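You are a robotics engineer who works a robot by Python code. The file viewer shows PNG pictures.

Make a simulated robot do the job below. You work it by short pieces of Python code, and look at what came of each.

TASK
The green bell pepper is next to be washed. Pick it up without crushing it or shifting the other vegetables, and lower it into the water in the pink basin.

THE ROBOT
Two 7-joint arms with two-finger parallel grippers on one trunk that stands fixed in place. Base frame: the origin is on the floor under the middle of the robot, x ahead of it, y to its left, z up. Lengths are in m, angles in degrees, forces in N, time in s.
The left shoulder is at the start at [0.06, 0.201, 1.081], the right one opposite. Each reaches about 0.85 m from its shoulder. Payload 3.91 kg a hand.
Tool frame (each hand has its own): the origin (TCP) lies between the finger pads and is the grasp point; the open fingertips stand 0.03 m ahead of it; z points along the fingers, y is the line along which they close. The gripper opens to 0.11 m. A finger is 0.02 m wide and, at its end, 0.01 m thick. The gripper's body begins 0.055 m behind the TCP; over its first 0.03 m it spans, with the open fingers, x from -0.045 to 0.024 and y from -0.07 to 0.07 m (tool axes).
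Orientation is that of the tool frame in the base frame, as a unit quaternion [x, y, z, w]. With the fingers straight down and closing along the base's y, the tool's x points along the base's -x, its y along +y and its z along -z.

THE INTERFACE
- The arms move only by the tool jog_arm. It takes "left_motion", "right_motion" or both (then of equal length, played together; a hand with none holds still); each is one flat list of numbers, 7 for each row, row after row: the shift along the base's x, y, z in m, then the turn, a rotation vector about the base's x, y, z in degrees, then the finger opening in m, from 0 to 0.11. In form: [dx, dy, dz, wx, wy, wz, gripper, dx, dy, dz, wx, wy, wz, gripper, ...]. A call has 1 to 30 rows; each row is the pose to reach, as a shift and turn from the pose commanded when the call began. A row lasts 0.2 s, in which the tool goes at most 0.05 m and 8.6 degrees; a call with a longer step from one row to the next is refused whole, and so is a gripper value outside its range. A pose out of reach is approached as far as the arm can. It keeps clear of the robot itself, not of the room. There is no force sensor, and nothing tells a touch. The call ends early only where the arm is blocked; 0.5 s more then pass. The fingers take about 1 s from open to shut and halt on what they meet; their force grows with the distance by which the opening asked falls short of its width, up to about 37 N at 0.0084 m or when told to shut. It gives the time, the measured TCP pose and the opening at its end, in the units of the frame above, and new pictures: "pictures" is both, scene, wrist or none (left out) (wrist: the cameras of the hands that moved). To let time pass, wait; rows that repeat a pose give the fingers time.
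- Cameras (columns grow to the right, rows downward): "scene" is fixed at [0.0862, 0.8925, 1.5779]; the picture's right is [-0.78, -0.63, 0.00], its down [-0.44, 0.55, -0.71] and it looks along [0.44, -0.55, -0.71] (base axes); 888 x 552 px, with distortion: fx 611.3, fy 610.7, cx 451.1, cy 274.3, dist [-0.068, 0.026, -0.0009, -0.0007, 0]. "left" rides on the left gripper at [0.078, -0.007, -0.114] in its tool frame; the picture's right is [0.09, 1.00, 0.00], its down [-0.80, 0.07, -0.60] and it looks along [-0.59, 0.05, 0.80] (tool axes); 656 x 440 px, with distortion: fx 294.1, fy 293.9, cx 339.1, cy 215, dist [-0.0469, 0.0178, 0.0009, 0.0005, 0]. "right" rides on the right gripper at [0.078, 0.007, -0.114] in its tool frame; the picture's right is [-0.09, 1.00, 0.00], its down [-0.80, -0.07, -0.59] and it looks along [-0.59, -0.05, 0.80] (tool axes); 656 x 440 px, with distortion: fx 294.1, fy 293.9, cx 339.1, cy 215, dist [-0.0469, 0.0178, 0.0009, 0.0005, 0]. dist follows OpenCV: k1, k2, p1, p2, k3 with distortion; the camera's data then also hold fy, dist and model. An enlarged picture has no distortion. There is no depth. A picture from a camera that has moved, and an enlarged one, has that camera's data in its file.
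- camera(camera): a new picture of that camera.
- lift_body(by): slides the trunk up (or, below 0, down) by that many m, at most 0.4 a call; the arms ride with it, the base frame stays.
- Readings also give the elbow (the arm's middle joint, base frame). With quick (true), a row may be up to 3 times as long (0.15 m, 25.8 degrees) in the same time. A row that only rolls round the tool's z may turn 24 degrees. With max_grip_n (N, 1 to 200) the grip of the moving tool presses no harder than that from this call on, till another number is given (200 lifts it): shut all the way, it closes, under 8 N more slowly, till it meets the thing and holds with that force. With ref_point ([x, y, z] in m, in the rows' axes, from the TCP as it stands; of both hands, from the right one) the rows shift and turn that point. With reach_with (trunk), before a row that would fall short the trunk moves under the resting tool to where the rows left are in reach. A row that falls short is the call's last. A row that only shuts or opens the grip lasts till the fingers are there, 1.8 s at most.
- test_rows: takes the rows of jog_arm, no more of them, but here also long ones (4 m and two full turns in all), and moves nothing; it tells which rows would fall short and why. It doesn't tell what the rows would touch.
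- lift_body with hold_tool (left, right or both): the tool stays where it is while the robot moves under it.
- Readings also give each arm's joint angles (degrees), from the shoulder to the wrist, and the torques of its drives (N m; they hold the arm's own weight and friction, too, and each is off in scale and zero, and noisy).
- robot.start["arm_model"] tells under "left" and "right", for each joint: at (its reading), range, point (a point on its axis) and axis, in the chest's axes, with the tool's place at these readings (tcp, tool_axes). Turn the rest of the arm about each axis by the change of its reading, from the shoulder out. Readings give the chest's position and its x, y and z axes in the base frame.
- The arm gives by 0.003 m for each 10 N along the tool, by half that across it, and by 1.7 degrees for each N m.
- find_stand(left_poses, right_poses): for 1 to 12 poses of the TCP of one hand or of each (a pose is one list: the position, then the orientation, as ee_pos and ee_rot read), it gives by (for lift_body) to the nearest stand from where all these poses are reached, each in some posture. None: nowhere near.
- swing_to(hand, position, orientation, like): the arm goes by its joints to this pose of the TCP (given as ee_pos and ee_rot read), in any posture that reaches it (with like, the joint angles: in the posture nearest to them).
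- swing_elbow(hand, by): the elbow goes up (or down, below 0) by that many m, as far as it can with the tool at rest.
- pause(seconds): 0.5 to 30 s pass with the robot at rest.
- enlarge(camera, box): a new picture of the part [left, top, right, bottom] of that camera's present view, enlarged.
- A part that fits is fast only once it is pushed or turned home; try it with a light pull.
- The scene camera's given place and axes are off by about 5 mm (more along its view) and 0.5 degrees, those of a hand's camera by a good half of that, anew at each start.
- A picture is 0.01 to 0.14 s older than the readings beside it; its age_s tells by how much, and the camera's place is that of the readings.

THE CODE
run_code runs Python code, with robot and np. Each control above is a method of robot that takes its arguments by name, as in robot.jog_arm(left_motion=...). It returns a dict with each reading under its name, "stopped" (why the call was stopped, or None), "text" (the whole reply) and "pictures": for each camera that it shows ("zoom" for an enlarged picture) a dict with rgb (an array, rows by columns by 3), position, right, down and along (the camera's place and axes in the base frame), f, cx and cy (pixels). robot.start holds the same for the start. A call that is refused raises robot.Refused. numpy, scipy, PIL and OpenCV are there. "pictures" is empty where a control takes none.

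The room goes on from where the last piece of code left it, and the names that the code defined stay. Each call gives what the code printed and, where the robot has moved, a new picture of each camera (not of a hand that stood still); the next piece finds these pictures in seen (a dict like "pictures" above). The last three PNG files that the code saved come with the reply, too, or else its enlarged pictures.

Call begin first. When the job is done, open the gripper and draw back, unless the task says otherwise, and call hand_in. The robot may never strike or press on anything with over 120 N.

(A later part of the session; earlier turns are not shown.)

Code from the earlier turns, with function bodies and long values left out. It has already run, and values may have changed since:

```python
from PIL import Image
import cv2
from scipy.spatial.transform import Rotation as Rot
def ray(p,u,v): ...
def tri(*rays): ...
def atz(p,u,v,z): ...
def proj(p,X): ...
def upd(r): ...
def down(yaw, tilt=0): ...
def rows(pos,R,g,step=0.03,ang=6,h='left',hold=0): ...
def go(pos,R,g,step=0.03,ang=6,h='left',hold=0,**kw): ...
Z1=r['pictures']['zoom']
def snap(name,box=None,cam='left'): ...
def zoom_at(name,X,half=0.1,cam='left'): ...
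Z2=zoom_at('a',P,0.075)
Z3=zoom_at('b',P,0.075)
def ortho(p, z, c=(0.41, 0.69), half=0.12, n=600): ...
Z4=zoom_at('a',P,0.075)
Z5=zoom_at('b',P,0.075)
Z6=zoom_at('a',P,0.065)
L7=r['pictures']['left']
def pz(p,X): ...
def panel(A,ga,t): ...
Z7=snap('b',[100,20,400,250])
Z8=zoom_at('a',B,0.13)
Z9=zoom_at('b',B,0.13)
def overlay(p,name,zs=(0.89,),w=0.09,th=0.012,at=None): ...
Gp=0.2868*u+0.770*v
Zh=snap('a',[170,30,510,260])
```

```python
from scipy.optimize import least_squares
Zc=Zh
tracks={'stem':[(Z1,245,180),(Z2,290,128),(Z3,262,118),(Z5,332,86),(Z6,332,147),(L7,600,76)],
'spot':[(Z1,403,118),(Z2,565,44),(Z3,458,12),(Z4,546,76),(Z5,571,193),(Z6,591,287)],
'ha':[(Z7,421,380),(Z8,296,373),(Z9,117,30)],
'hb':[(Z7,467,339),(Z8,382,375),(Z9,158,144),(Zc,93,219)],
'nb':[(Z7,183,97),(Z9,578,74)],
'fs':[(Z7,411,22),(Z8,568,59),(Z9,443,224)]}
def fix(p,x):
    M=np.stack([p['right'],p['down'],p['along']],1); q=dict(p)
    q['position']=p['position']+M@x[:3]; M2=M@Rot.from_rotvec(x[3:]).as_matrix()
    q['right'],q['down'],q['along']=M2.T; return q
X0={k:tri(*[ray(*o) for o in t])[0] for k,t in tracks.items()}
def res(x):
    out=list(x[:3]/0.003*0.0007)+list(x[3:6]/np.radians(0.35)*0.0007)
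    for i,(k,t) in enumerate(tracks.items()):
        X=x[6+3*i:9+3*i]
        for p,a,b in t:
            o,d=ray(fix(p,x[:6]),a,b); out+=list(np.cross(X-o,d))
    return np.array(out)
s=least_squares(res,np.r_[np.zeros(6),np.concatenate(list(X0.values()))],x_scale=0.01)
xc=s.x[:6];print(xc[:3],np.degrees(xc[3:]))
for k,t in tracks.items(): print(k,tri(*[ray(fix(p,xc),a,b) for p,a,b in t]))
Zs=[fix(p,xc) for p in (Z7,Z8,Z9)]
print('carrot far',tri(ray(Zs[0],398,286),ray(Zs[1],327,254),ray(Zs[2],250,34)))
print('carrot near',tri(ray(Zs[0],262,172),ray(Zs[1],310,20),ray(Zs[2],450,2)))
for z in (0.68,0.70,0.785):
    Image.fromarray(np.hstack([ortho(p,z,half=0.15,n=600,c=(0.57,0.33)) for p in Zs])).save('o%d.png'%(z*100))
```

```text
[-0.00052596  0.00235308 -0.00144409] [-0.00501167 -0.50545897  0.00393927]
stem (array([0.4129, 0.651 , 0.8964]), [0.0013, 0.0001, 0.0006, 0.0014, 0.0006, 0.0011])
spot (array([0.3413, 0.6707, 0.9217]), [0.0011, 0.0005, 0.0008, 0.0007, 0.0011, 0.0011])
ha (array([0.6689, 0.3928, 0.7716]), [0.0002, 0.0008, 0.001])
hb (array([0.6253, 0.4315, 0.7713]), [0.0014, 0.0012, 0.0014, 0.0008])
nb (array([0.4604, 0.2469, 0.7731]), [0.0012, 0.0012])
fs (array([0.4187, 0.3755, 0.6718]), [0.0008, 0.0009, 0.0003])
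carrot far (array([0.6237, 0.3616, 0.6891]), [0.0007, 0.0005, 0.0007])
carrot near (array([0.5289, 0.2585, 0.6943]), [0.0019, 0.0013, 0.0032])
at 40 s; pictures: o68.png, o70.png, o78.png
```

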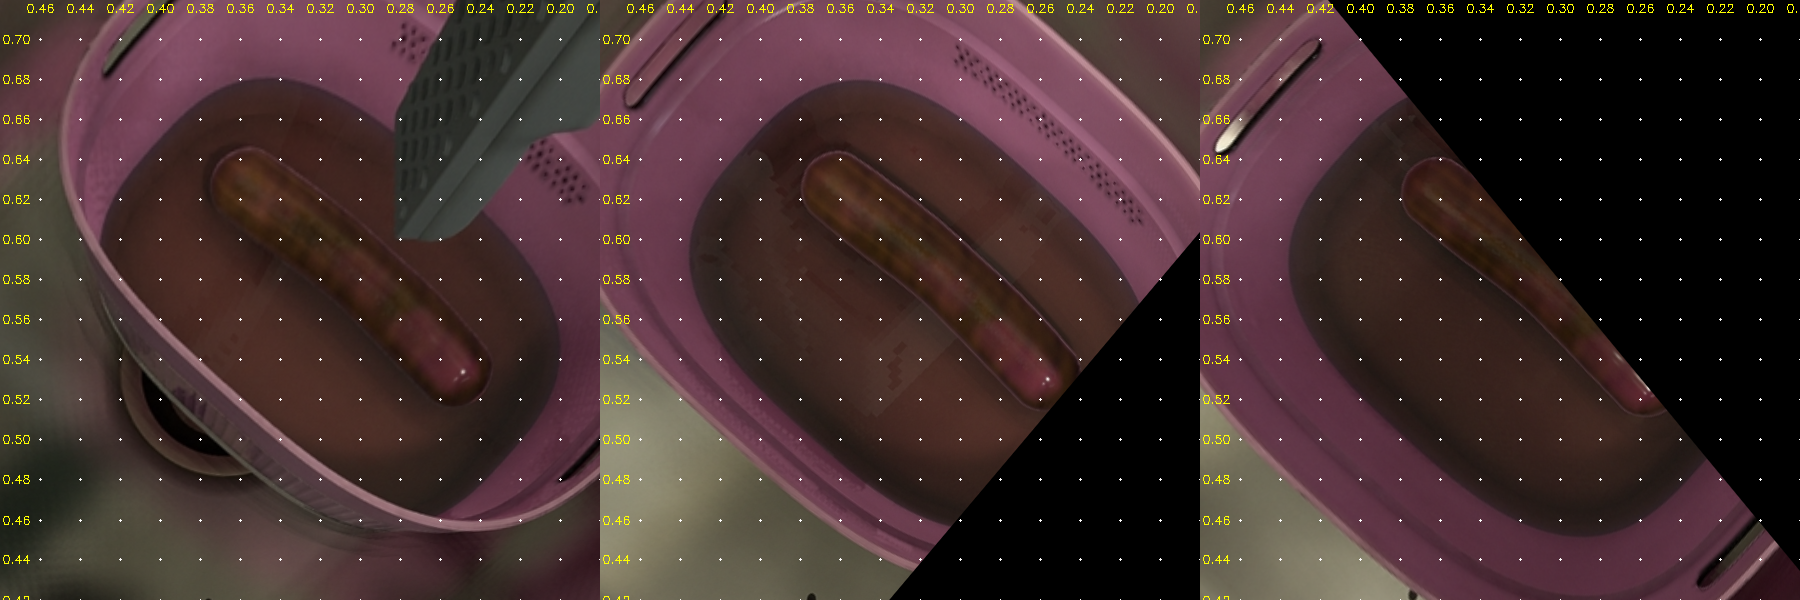

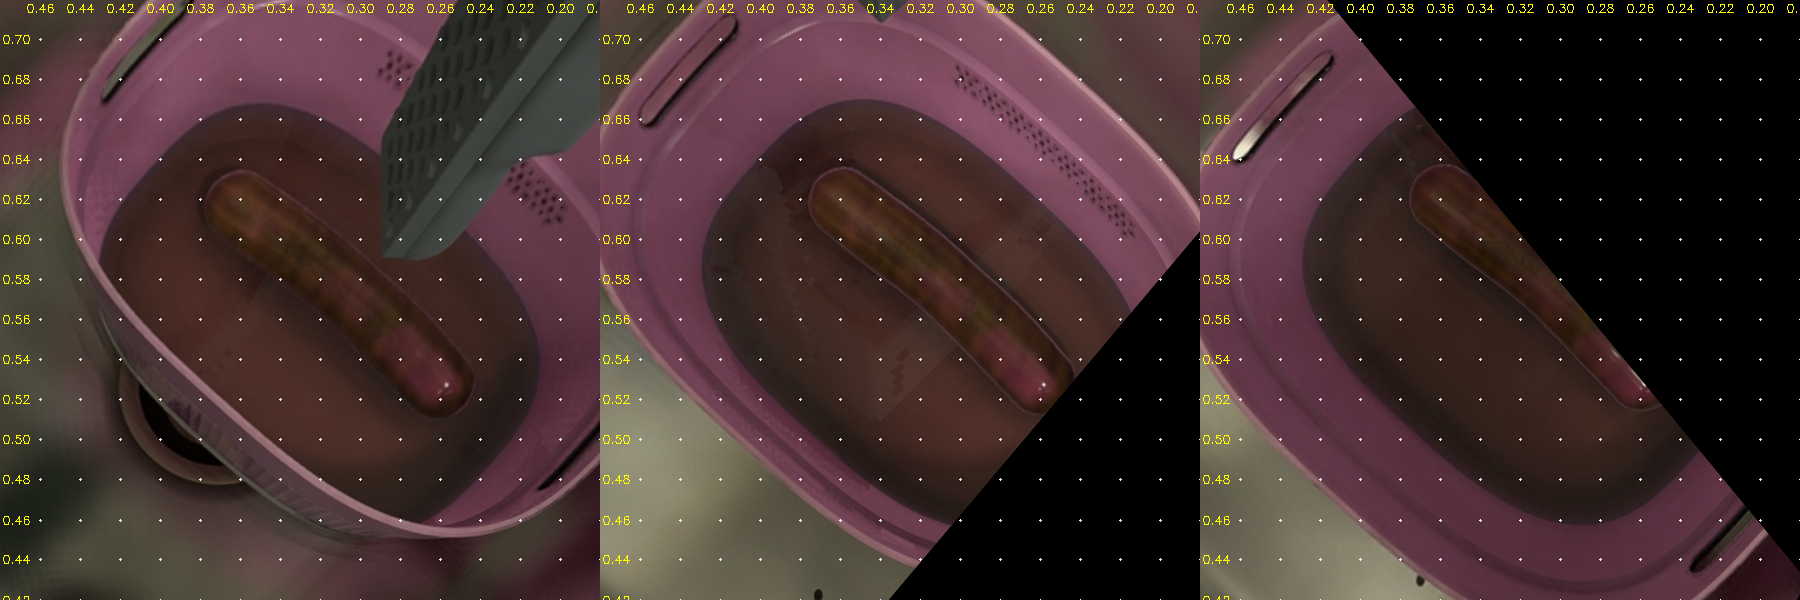

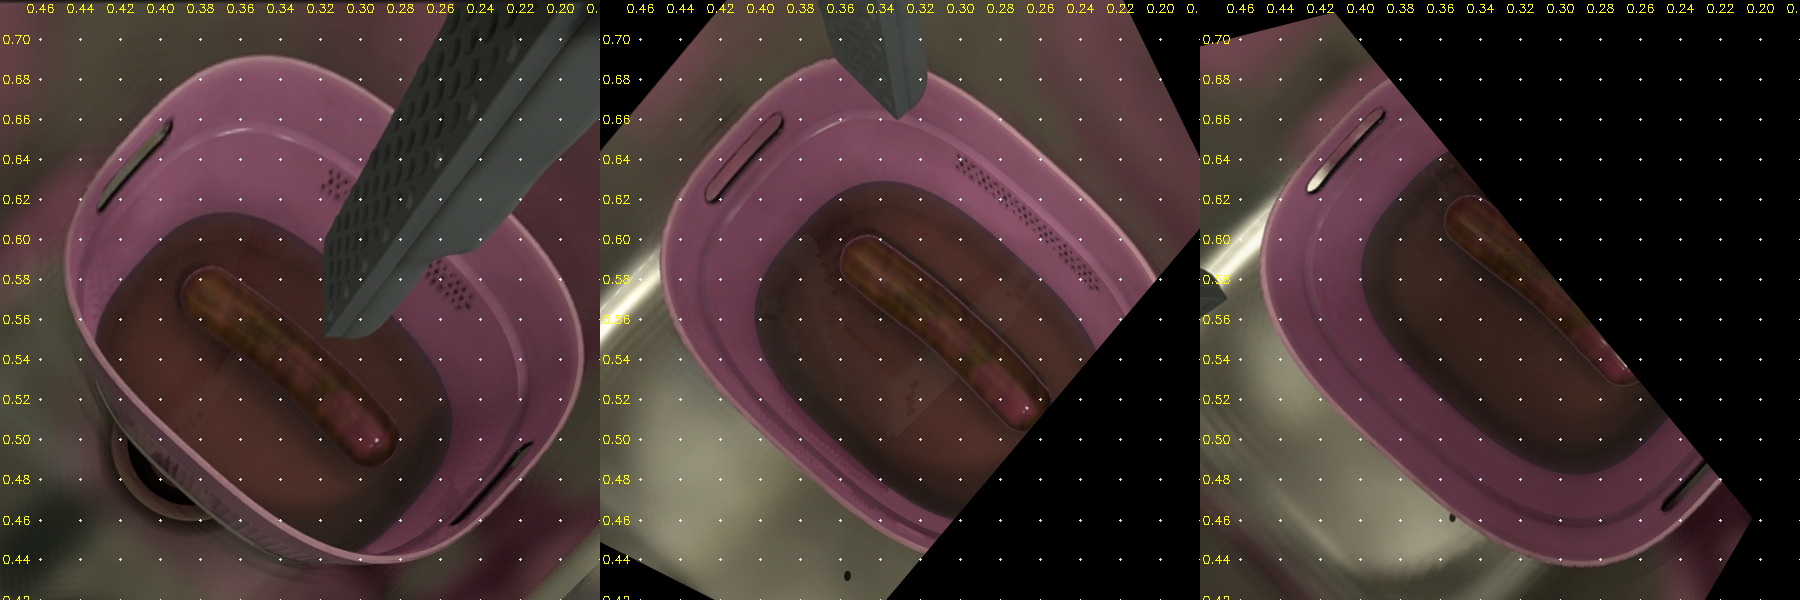

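```python
c0=np.array([0.564,0.320,0]);nn=np.array([-0.731,0.682,0]);aa=np.array([0.682,0.731,0])
T=c0+0.019*nn-0.003*aa;print(T)
r=go([0.50,0.37,0.98],down(-10),0.0,step=0.018,ang=5)
print(robot.test_rows(left_motion=rows(T+[0,0,0.73],down(-53),0.0,step=0.02))['text'])
r=go(T+[0,0,0.88],down(-53),0.0,step=0.015,ang=5,hold=2)
Zi=snap('a',[120,0,560,295])
Zr=snap('b',[420,20,656,220],'right')
snap('c',[300,170,600,400],'scene');
```

```text
[0.548065 0.330765 0.      ]
t 43.2 pos [0.4999, 0.3701, 0.9809] err [-0.0001  0.0001  0.0009] rot err [-0.2  0.  -0.1] w 0.0739 q [20.9, 30.7, 8.1, 84.7, -26.7, 62.3, -12.1] tau [-5.39, -11.74, 1.9, -5.64, -0.05, 0.15, 0.04] elbow [0.2218, 0.3578, 1.3313]
every row is in reach
t 45.6 pos [0.549, 0.3298, 0.8797] err [ 0.0009 -0.001  -0.0003] rot err [ 0.  -0.5  0.1] w 0.0739 q [22.9, 47.5, 15.0, 79.1, -37.9, 55.3, -43.8] tau [-7.81, -13.33, 2.13, -4.75, -0.18, 0.07, 0.08] elbow [0.2894, 0.3729, 1.2612]
at 46 s; pictures: scene, left, a.png, b.png, c.png
```

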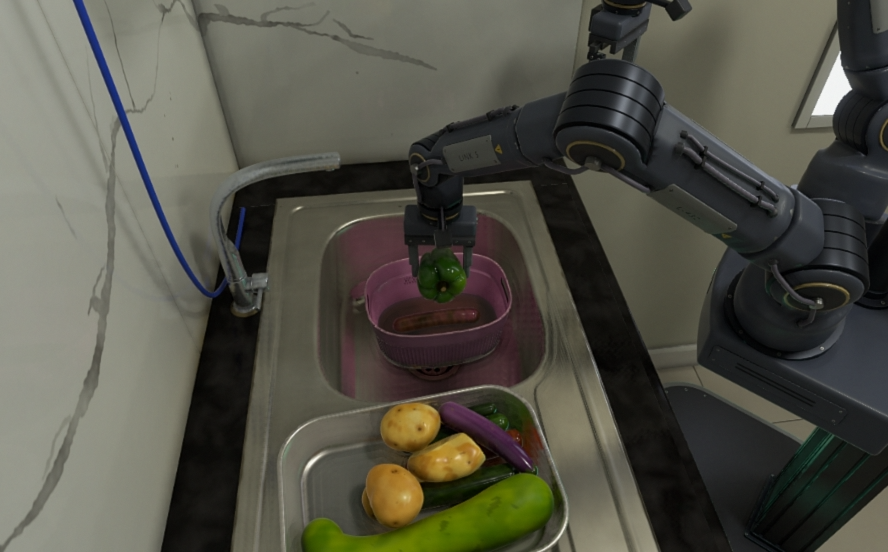

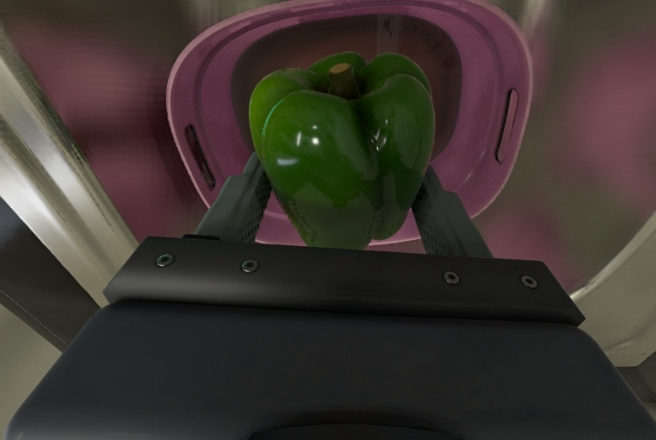

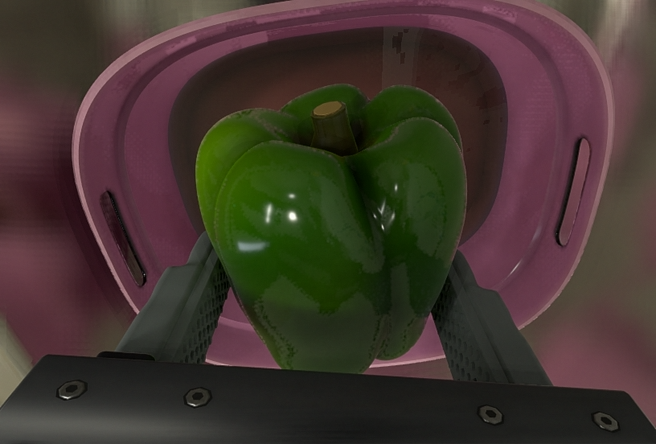

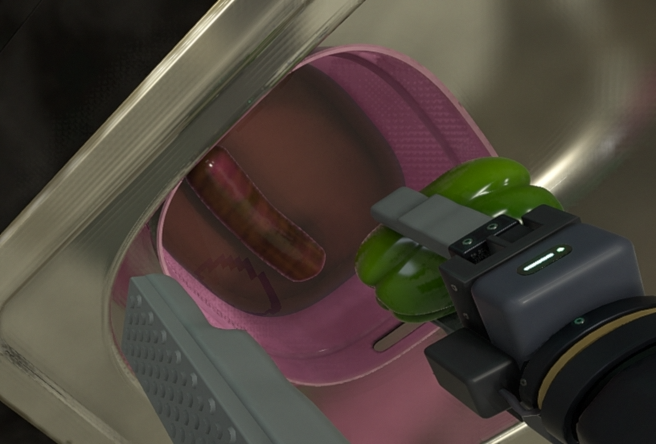

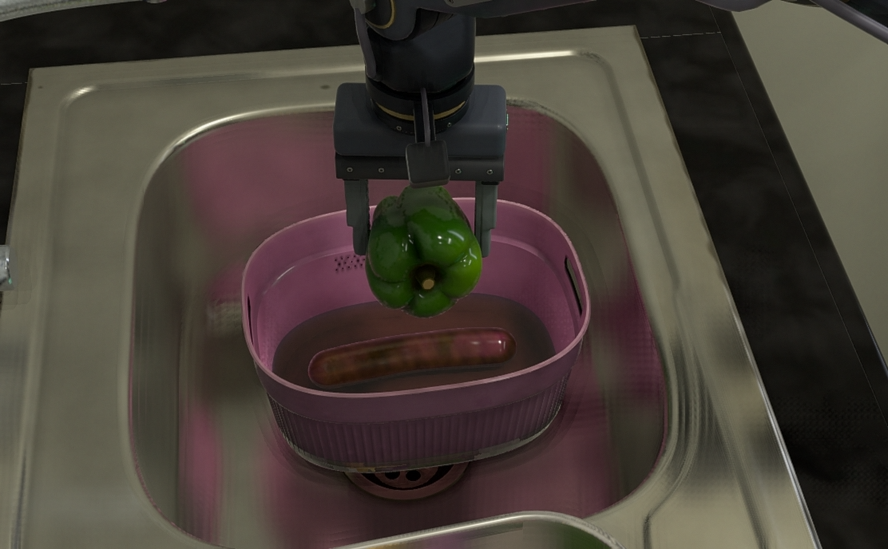

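```python
r=go(T+[0,0,0.77],down(-53),0.0,step=0.01,hold=2)
Zj=snap('a',[120,0,560,295])
Zr=snap('b',[450,30,630,180],'right')
snap('c',[330,210,550,380],'scene');
```

```text
t 48.3 pos [0.5461, 0.3302, 0.7729] err [-0.002  -0.0006  0.0029] rot err [-0.1 -0.2  0.1] w 0.0739 q [24.1, 59.8, 10.5, 76.7, -41.6, 44.4, -41.9] tau [-8.11, -13.38, 2.23, -4.28, -0.1, 0.17, 0.02] elbow [0.3246, 0.3708, 1.1999]
at 48 s; pictures: scene, left, a.png, b.png, c.png
```

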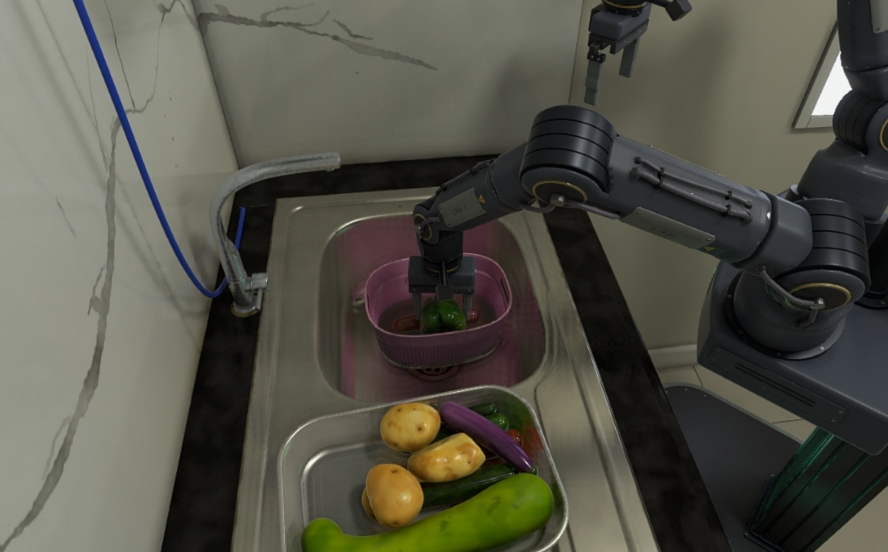

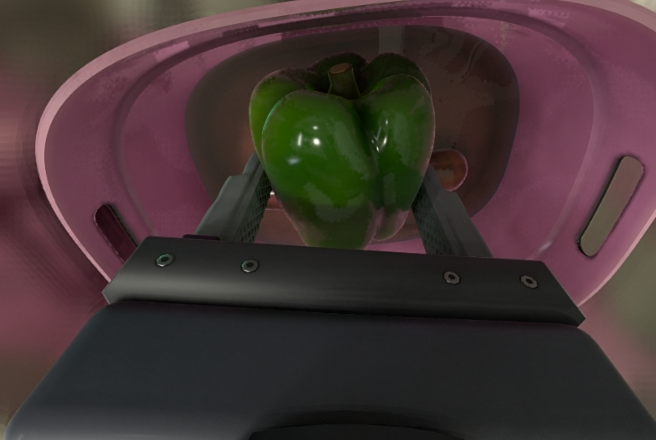

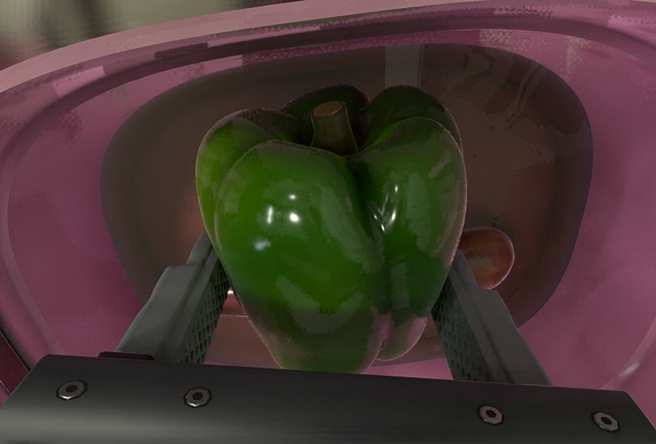

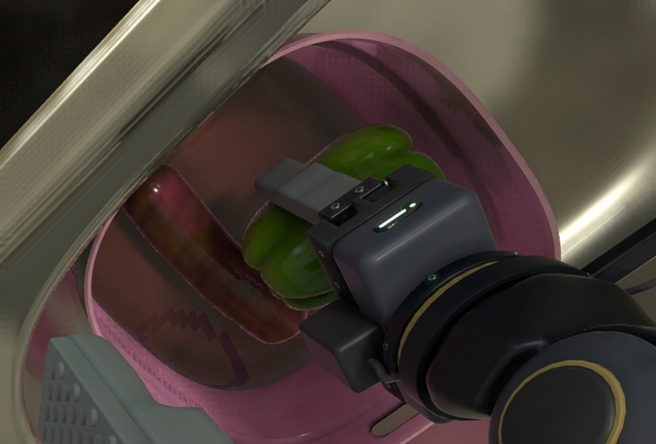

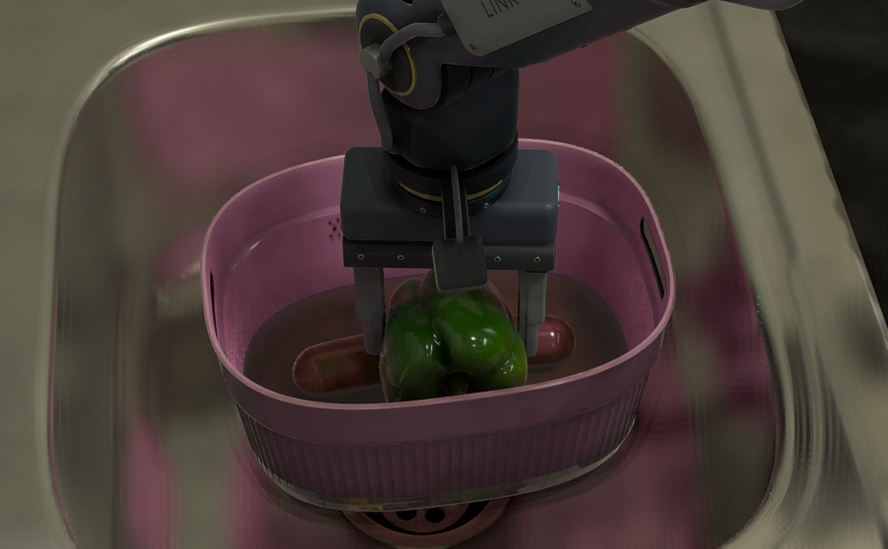

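```python
T2=T+0.002*nn
r=go(T2+[0,0,0.746],down(-53),0.0,step=0.004,hold=2)
Zj=snap('a',[220,0,480,175])
Zr=snap('b',[460,45,600,165],'right')
snap('c',[330,210,550,380],'scene');
```

```text
t 50.2 pos [0.5457, 0.3303, 0.7477] err [-0.0009 -0.0018  0.0017] rot err [-0.1 -0.2  0.1] w 0.0739 q [25.1, 62.9, 10.6, 75.4, -43.4, 42.8, -41.1] tau [-8.08, -14.24, 2.14, -3.58, -0.12, 0.11, 0.07] elbow [0.3313, 0.374, 1.1813]
at 50 s; pictures: scene, left, a.png, b.png, c.png
```

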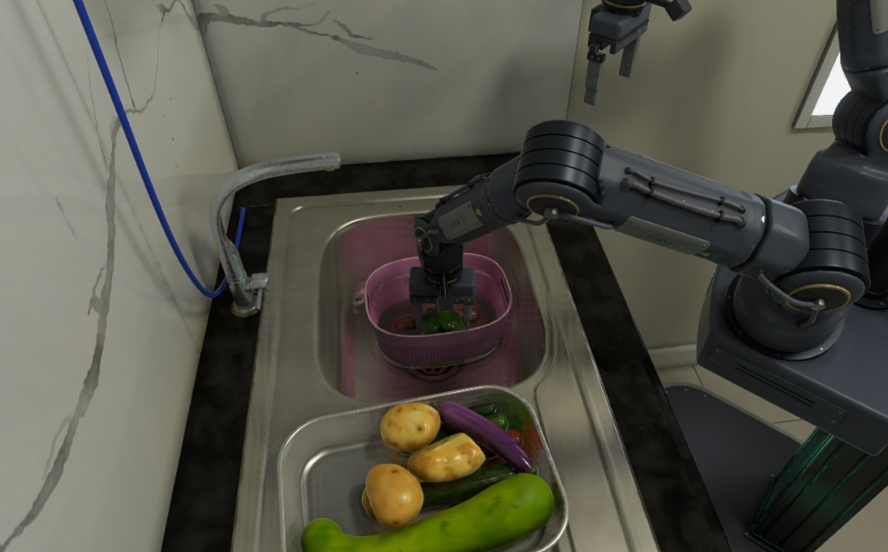

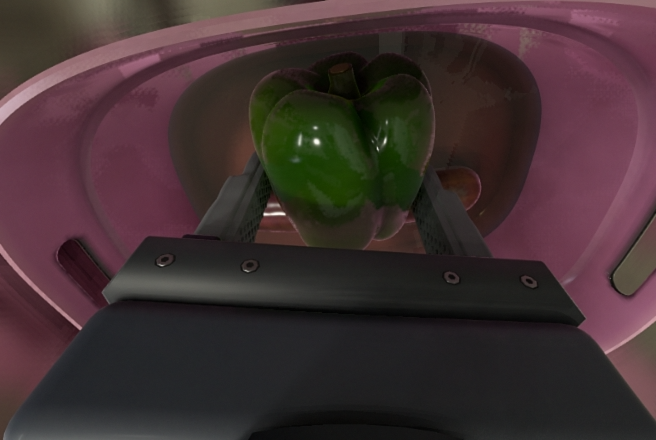

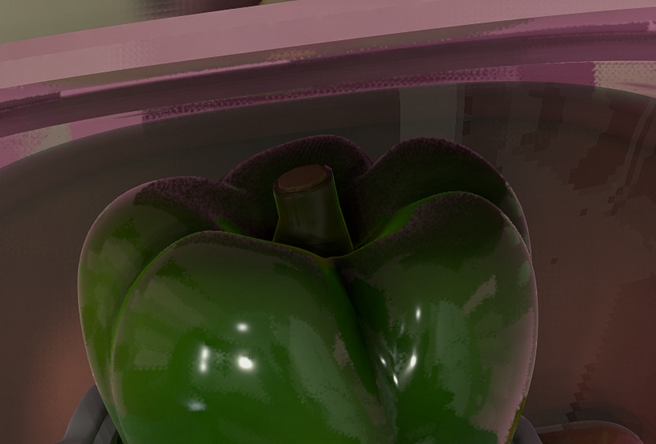

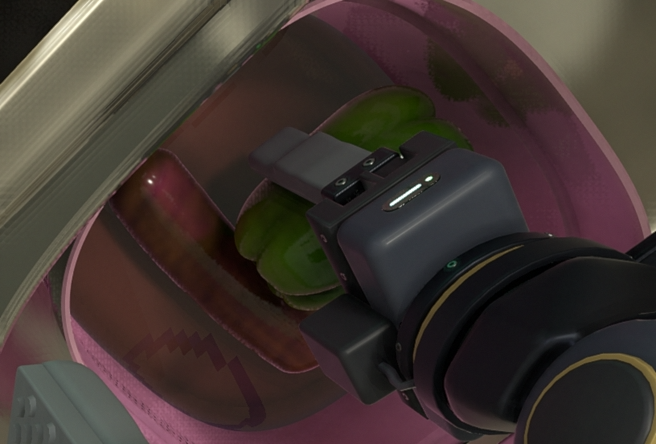

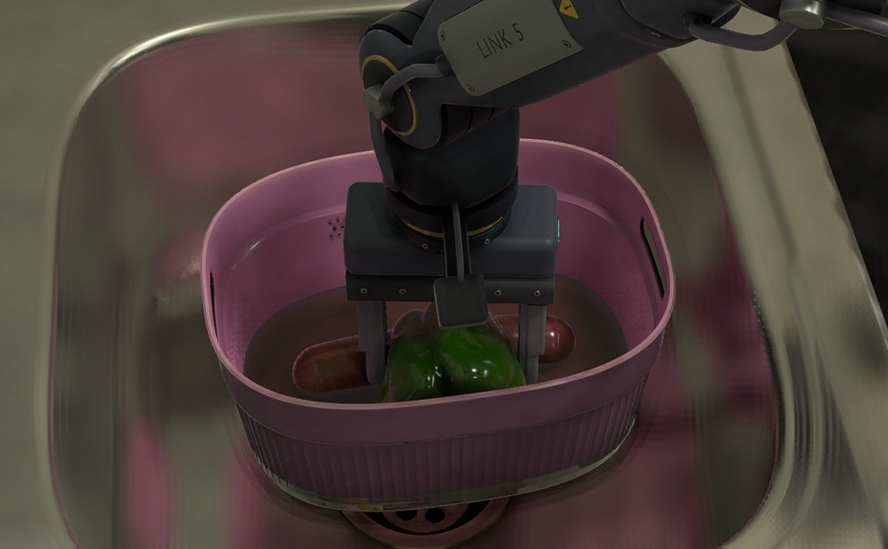

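```python
T3=T+0.006*nn
def stem_shift(p,ref):
    g=lambda q:cv2.cvtColor(q['rgb'],cv2.COLOR_RGB2GRAY).astype(np.float32)
    t=g(ref)[150:270,255:375]; m=cv2.matchTemplate(g(p),t,cv2.TM_CCOEFF_NORMED); _,s,_,l=cv2.minMaxLoc(m); return l[0]-255,l[1]-150,round(s,2)
r=go(T3+[0,0,0.746],down(-53),0.0,step=0.002,hold=1)
for z in (0.743,0.740,0.737):
    r=go(T3+[0,0,z],down(-53),0.0,step=0.002,hold=1)
    p=snap('a',[220,0,480,175]); sh=stem_shift(p,Zj); print(z,sh)
    if abs(sh[1])>3 or r['left_ee_pos'][2]-z>0.0038: break
Zr=snap('b',[460,45,600,165],'right')
snap('c',[330,210,550,380],'scene');
```

```text
t 51.2 pos [0.5418, 0.3334, 0.747] err [-0.0019 -0.0015  0.001 ] rot err [-0.1 -0.2  0.1] w 0.0739 q [25.5, 62.4, 10.5, 76.2, -43.5, 42.4, -41.2] tau [-8.48, -13.6, 1.9, -3.54, -0.21, 0.04, 0.09] elbow [0.3301, 0.3769, 1.1849]
t 51.9 pos [0.5415, 0.3342, 0.745] err [-0.0022 -0.0007  0.002 ] rot err [-0.1 -0.2  0.1] w 0.0739 q [25.5, 62.7, 10.4, 76.0, -43.6, 42.2, -41.2] tau [-7.96, -14.29, 1.95, -3.51, -0.16, 0.06, 0.07] elbow [0.33, 0.3769, 1.1796]
0.743 (0, 0, 0.94)
t 53.0 pos [0.5417, 0.3336, 0.7412] err [-0.002  -0.0013  0.0012] rot err [-0.1 -0.2  0.1] w 0.0739 q [25.6, 63.3, 10.3, 75.6, -43.6, 42.0, -41.4] tau [-7.76, -13.63, 2.02, -3.88, -0.13, 0.08, 0.05] elbow [0.3319, 0.3765, 1.1767]
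0.74 (0, 0, 0.91)
t 53.7 pos [0.5413, 0.3344, 0.7394] err [-0.0024 -0.0005  0.0024] rot err [-0.1 -0.4  0.1] w 0.0739 q [25.6, 63.5, 10.1, 75.6, -43.7, 41.6, -41.2] tau [-8.45, -13.68, 1.85, -3.45, -0.19, 0.05, 0.09] elbow [0.3326, 0.3793, 1.1773]
0.737 (0, 0, 0.89)
at 54 s; pictures: scene, left, a.png, b.png, c.png
```

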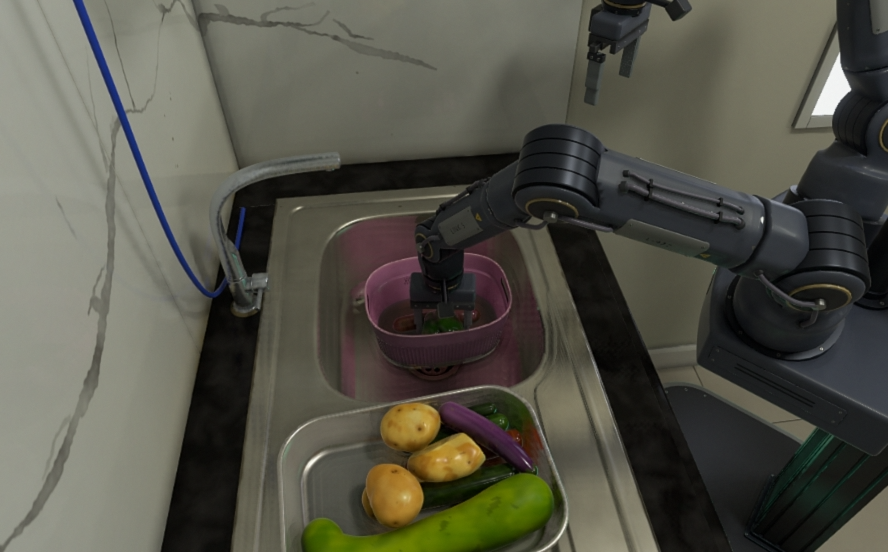

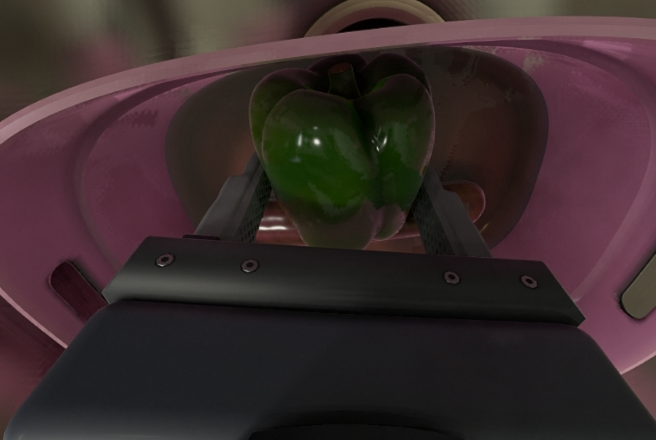

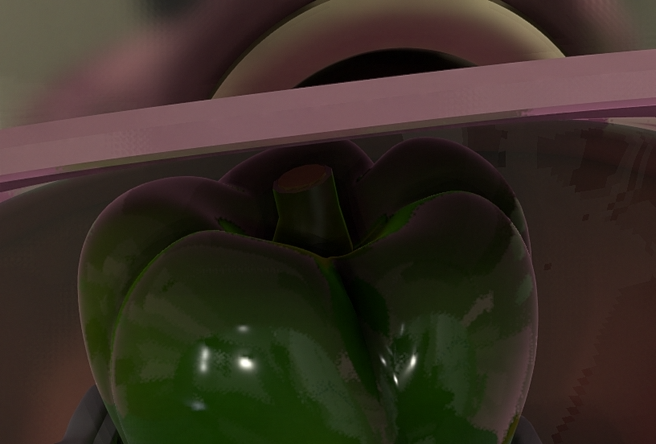

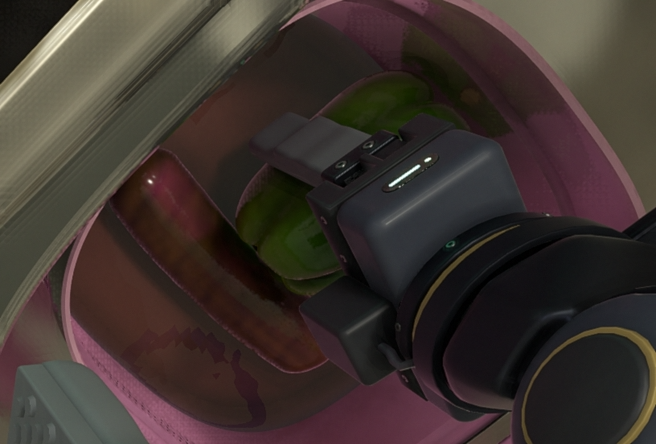

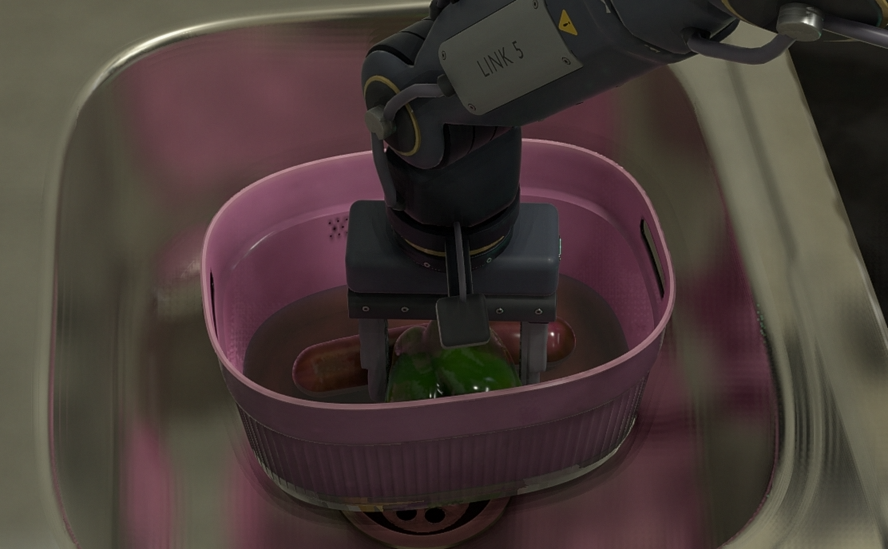

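```python
T3=T+0.0045*nn
for z in (0.7345,0.732,0.7295,0.727):
    r=go(T3+[0,0,z],down(-53),0.0,step=0.002,hold=1)
    p=snap('a',[220,0,480,175]); sh=stem_shift(p,Zj); print(z,sh)
    if abs(sh[1])>1 or abs(sh[0])>1 or r['left_ee_pos'][2]-z>0.0035 or r['left_joint torques'][1]>-12.5: break
Zr=snap('b',[460,45,600,165],'right')
snap('c',[330,210,550,380],'scene');
```

```text
t 54.4 pos [0.5437, 0.3334, 0.7367] err [-0.0011 -0.0004  0.0022] rot err [-0.1 -0.2  0.1] w 0.0739 q [25.5, 64.1, 10.1, 74.7, -43.7, 41.9, -41.4] tau [-8.44, -13.41, 2.1, -3.92, -0.1, 0.03, 0.06] elbow [0.332, 0.3736, 1.1709]
0.7345 (-1, -7, 0.65)
at 54 s; pictures: scene, a.png, b.png, c.png
```

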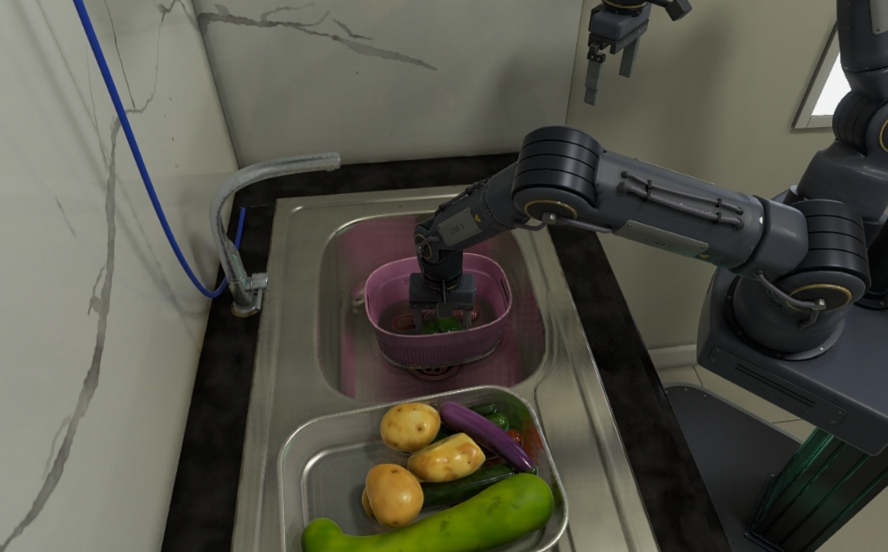

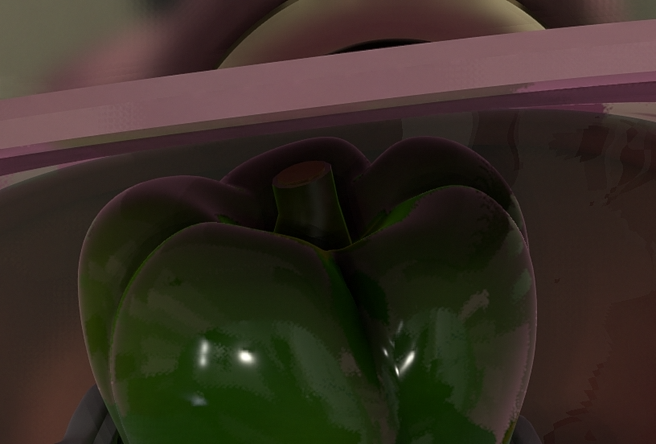

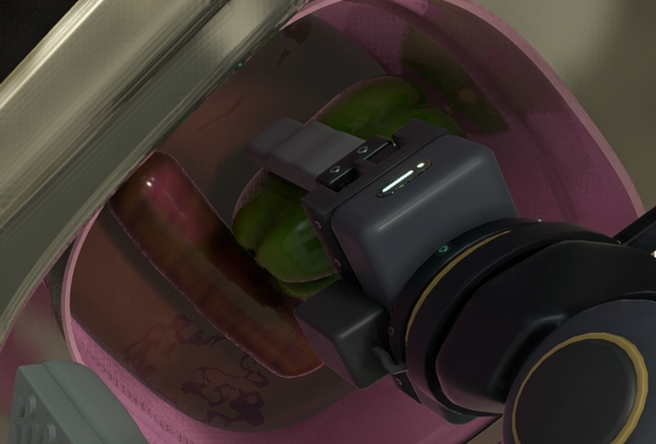

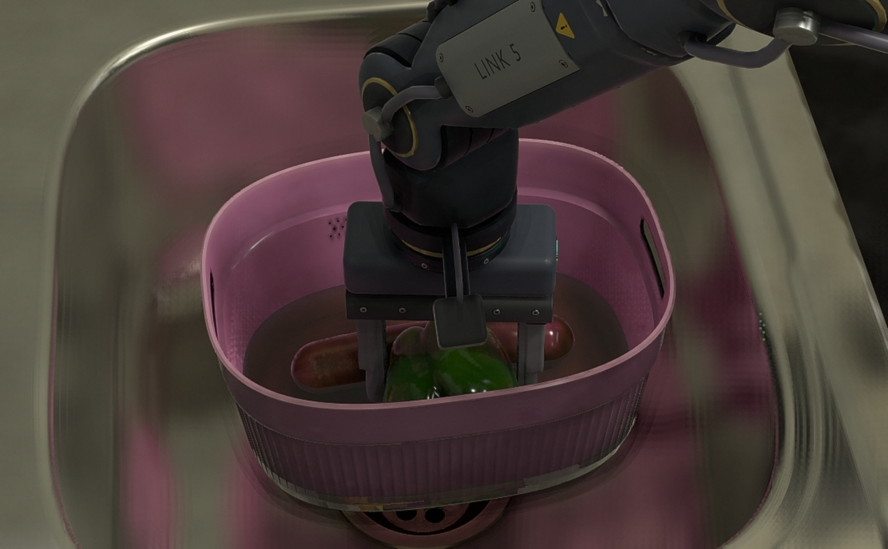

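```python
m=[]
for g in (0.074,0.078,0.082,0.086,0.09,0.095,0.10,0.10,0.10,0.10): m+=[0,0,0,0,0,0,g]
r=upd(robot.jog_arm(left_motion=m));print(r['left_width'],r['left_ee_pos'])
r=upd(robot.pause(seconds=1.0));print(r['left_width'],r['left_ee_pos'])
snap('a')
Zr=snap('b',[460,45,600,165],'right')
snap('c',[330,210,550,380],'scene');
```

```text
0.1001 [0.5439, 0.334, 0.7362]
0.1001 [0.5439, 0.334, 0.7362]
at 59 s; pictures: scene, left, a.png, b.png, c.png
```

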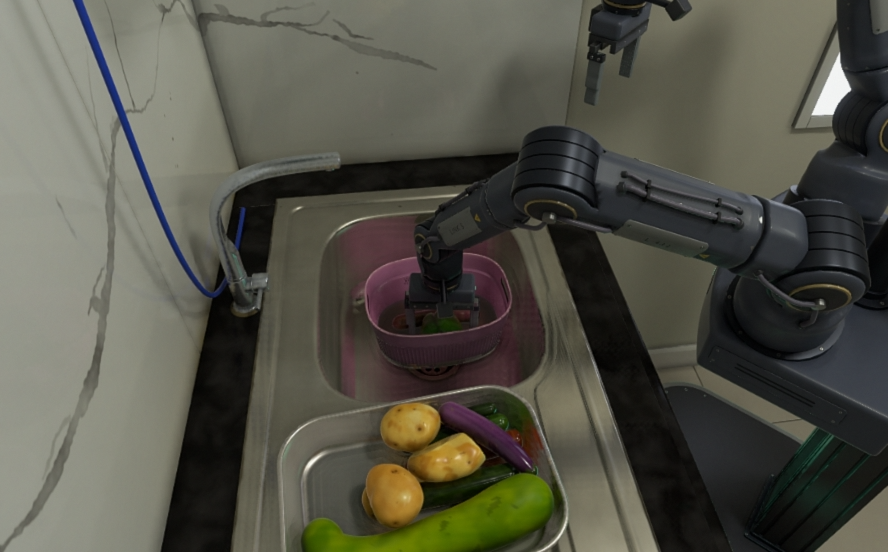

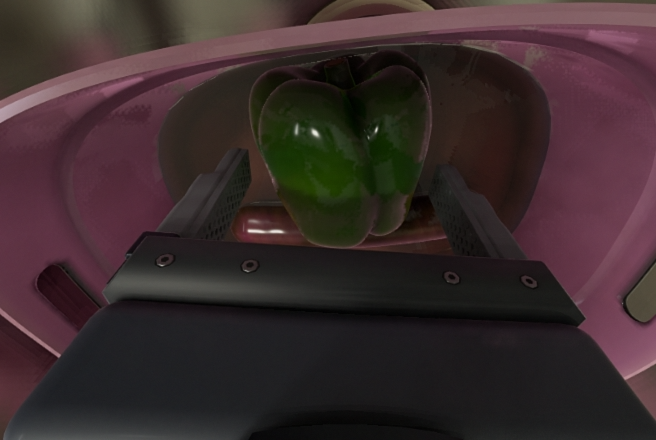

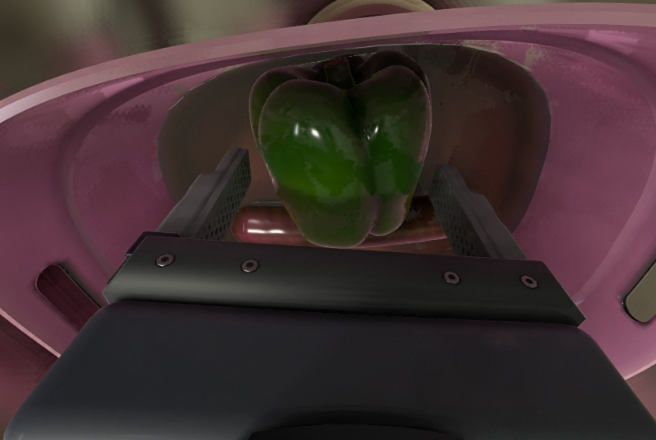

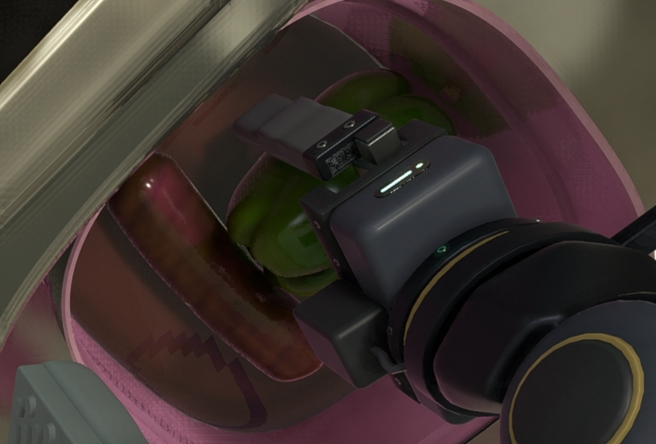

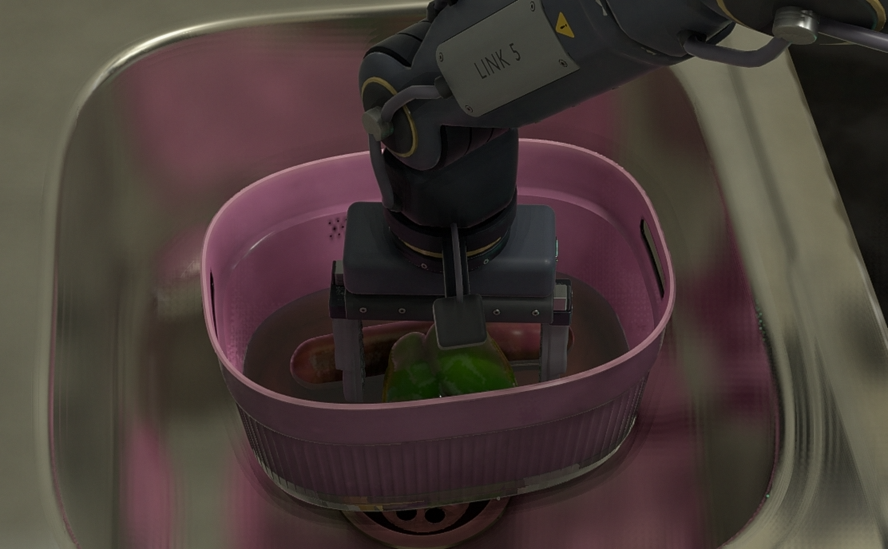

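```python
r=go(T3+[0,0,0.80],down(-53),0.10,step=0.008)
r=go(T3+[0,0,0.93],down(-53),0.10,step=0.02)
r=go([0.44,0.34,1.03],down(0),0.11,step=0.025,hold=1)
r=upd(robot.pause(seconds=2.0))
snap('a',[150,20,480,240])
snap('b',[300,200,580,400],'scene')
snap('c',[260,360,580,552],'scene');
```

```text
t 60.8 pos [0.5449, 0.3337, 0.802] err [ 0.0001 -0.0001  0.002 ] rot err [ 0.1 -0.3  0.1] w 0.1001 q [24.2, 55.9, 11.9, 78.3, -41.1, 47.3, -42.3] tau [-7.37, -12.98, 2.04, -3.83, -0.05, 0.15, 0.02] elbow [0.3137, 0.3727, 1.2162]
t 62.6 pos [0.544, 0.333, 0.9323] err [-0.0008 -0.0008  0.0023] rot err [ 0.1 -0.3  0.1] w 0.1001 q [22.9, 41.8, 17.6, 79.3, -36.4, 61.4, -44.8] tau [-6.95, -11.64, 2.24, -5.17, -0.06, 0.18, 0.0] elbow [0.2661, 0.3699, 1.286]
t 65.0 pos [0.4379, 0.3364, 1.0306] err [-0.0021 -0.0036  0.0006] rot err [ 0.1 -0.2 -0.2] w 0.1097 q [18.6, 17.2, 9.6, 97.4, -25.5, 64.1, 1.2] tau [-3.68, -8.28, 1.4, -5.91, -0.03, 0.17, 0.1] elbow [0.154, 0.3421, 1.3722]
at 67 s; pictures: scene, left, a.png, b.png, c.png
```

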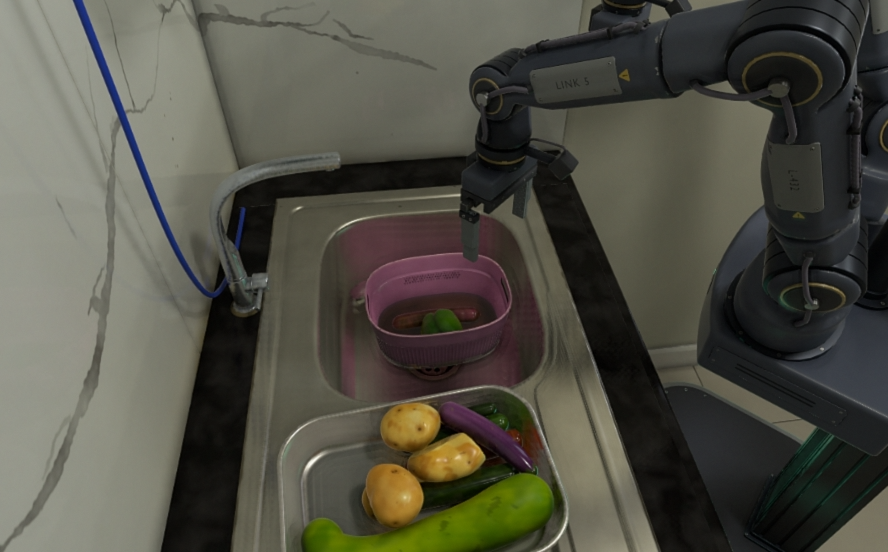

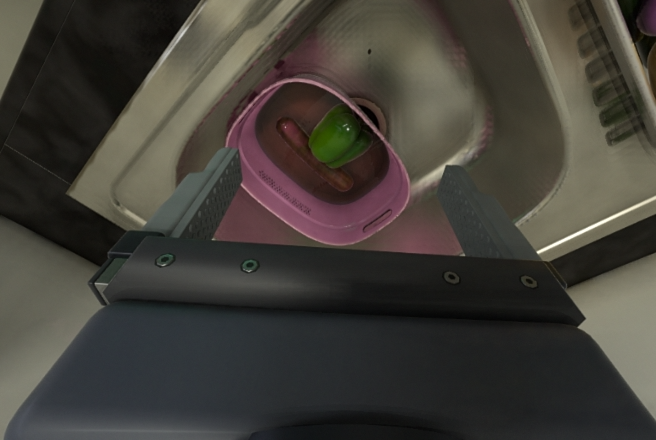

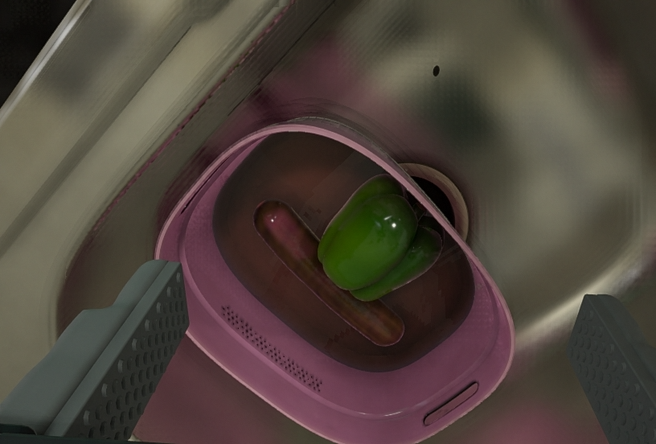

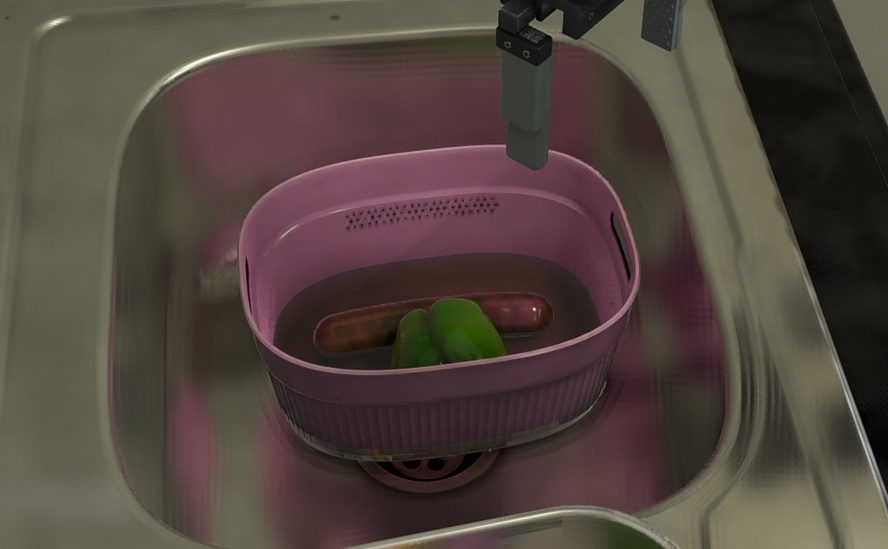

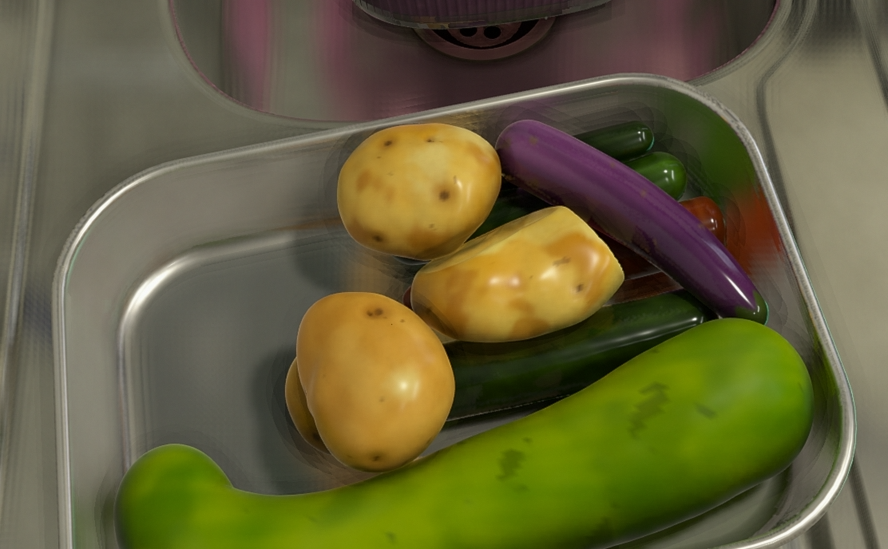

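Request:
hand_in()

```text
Handed in.
```

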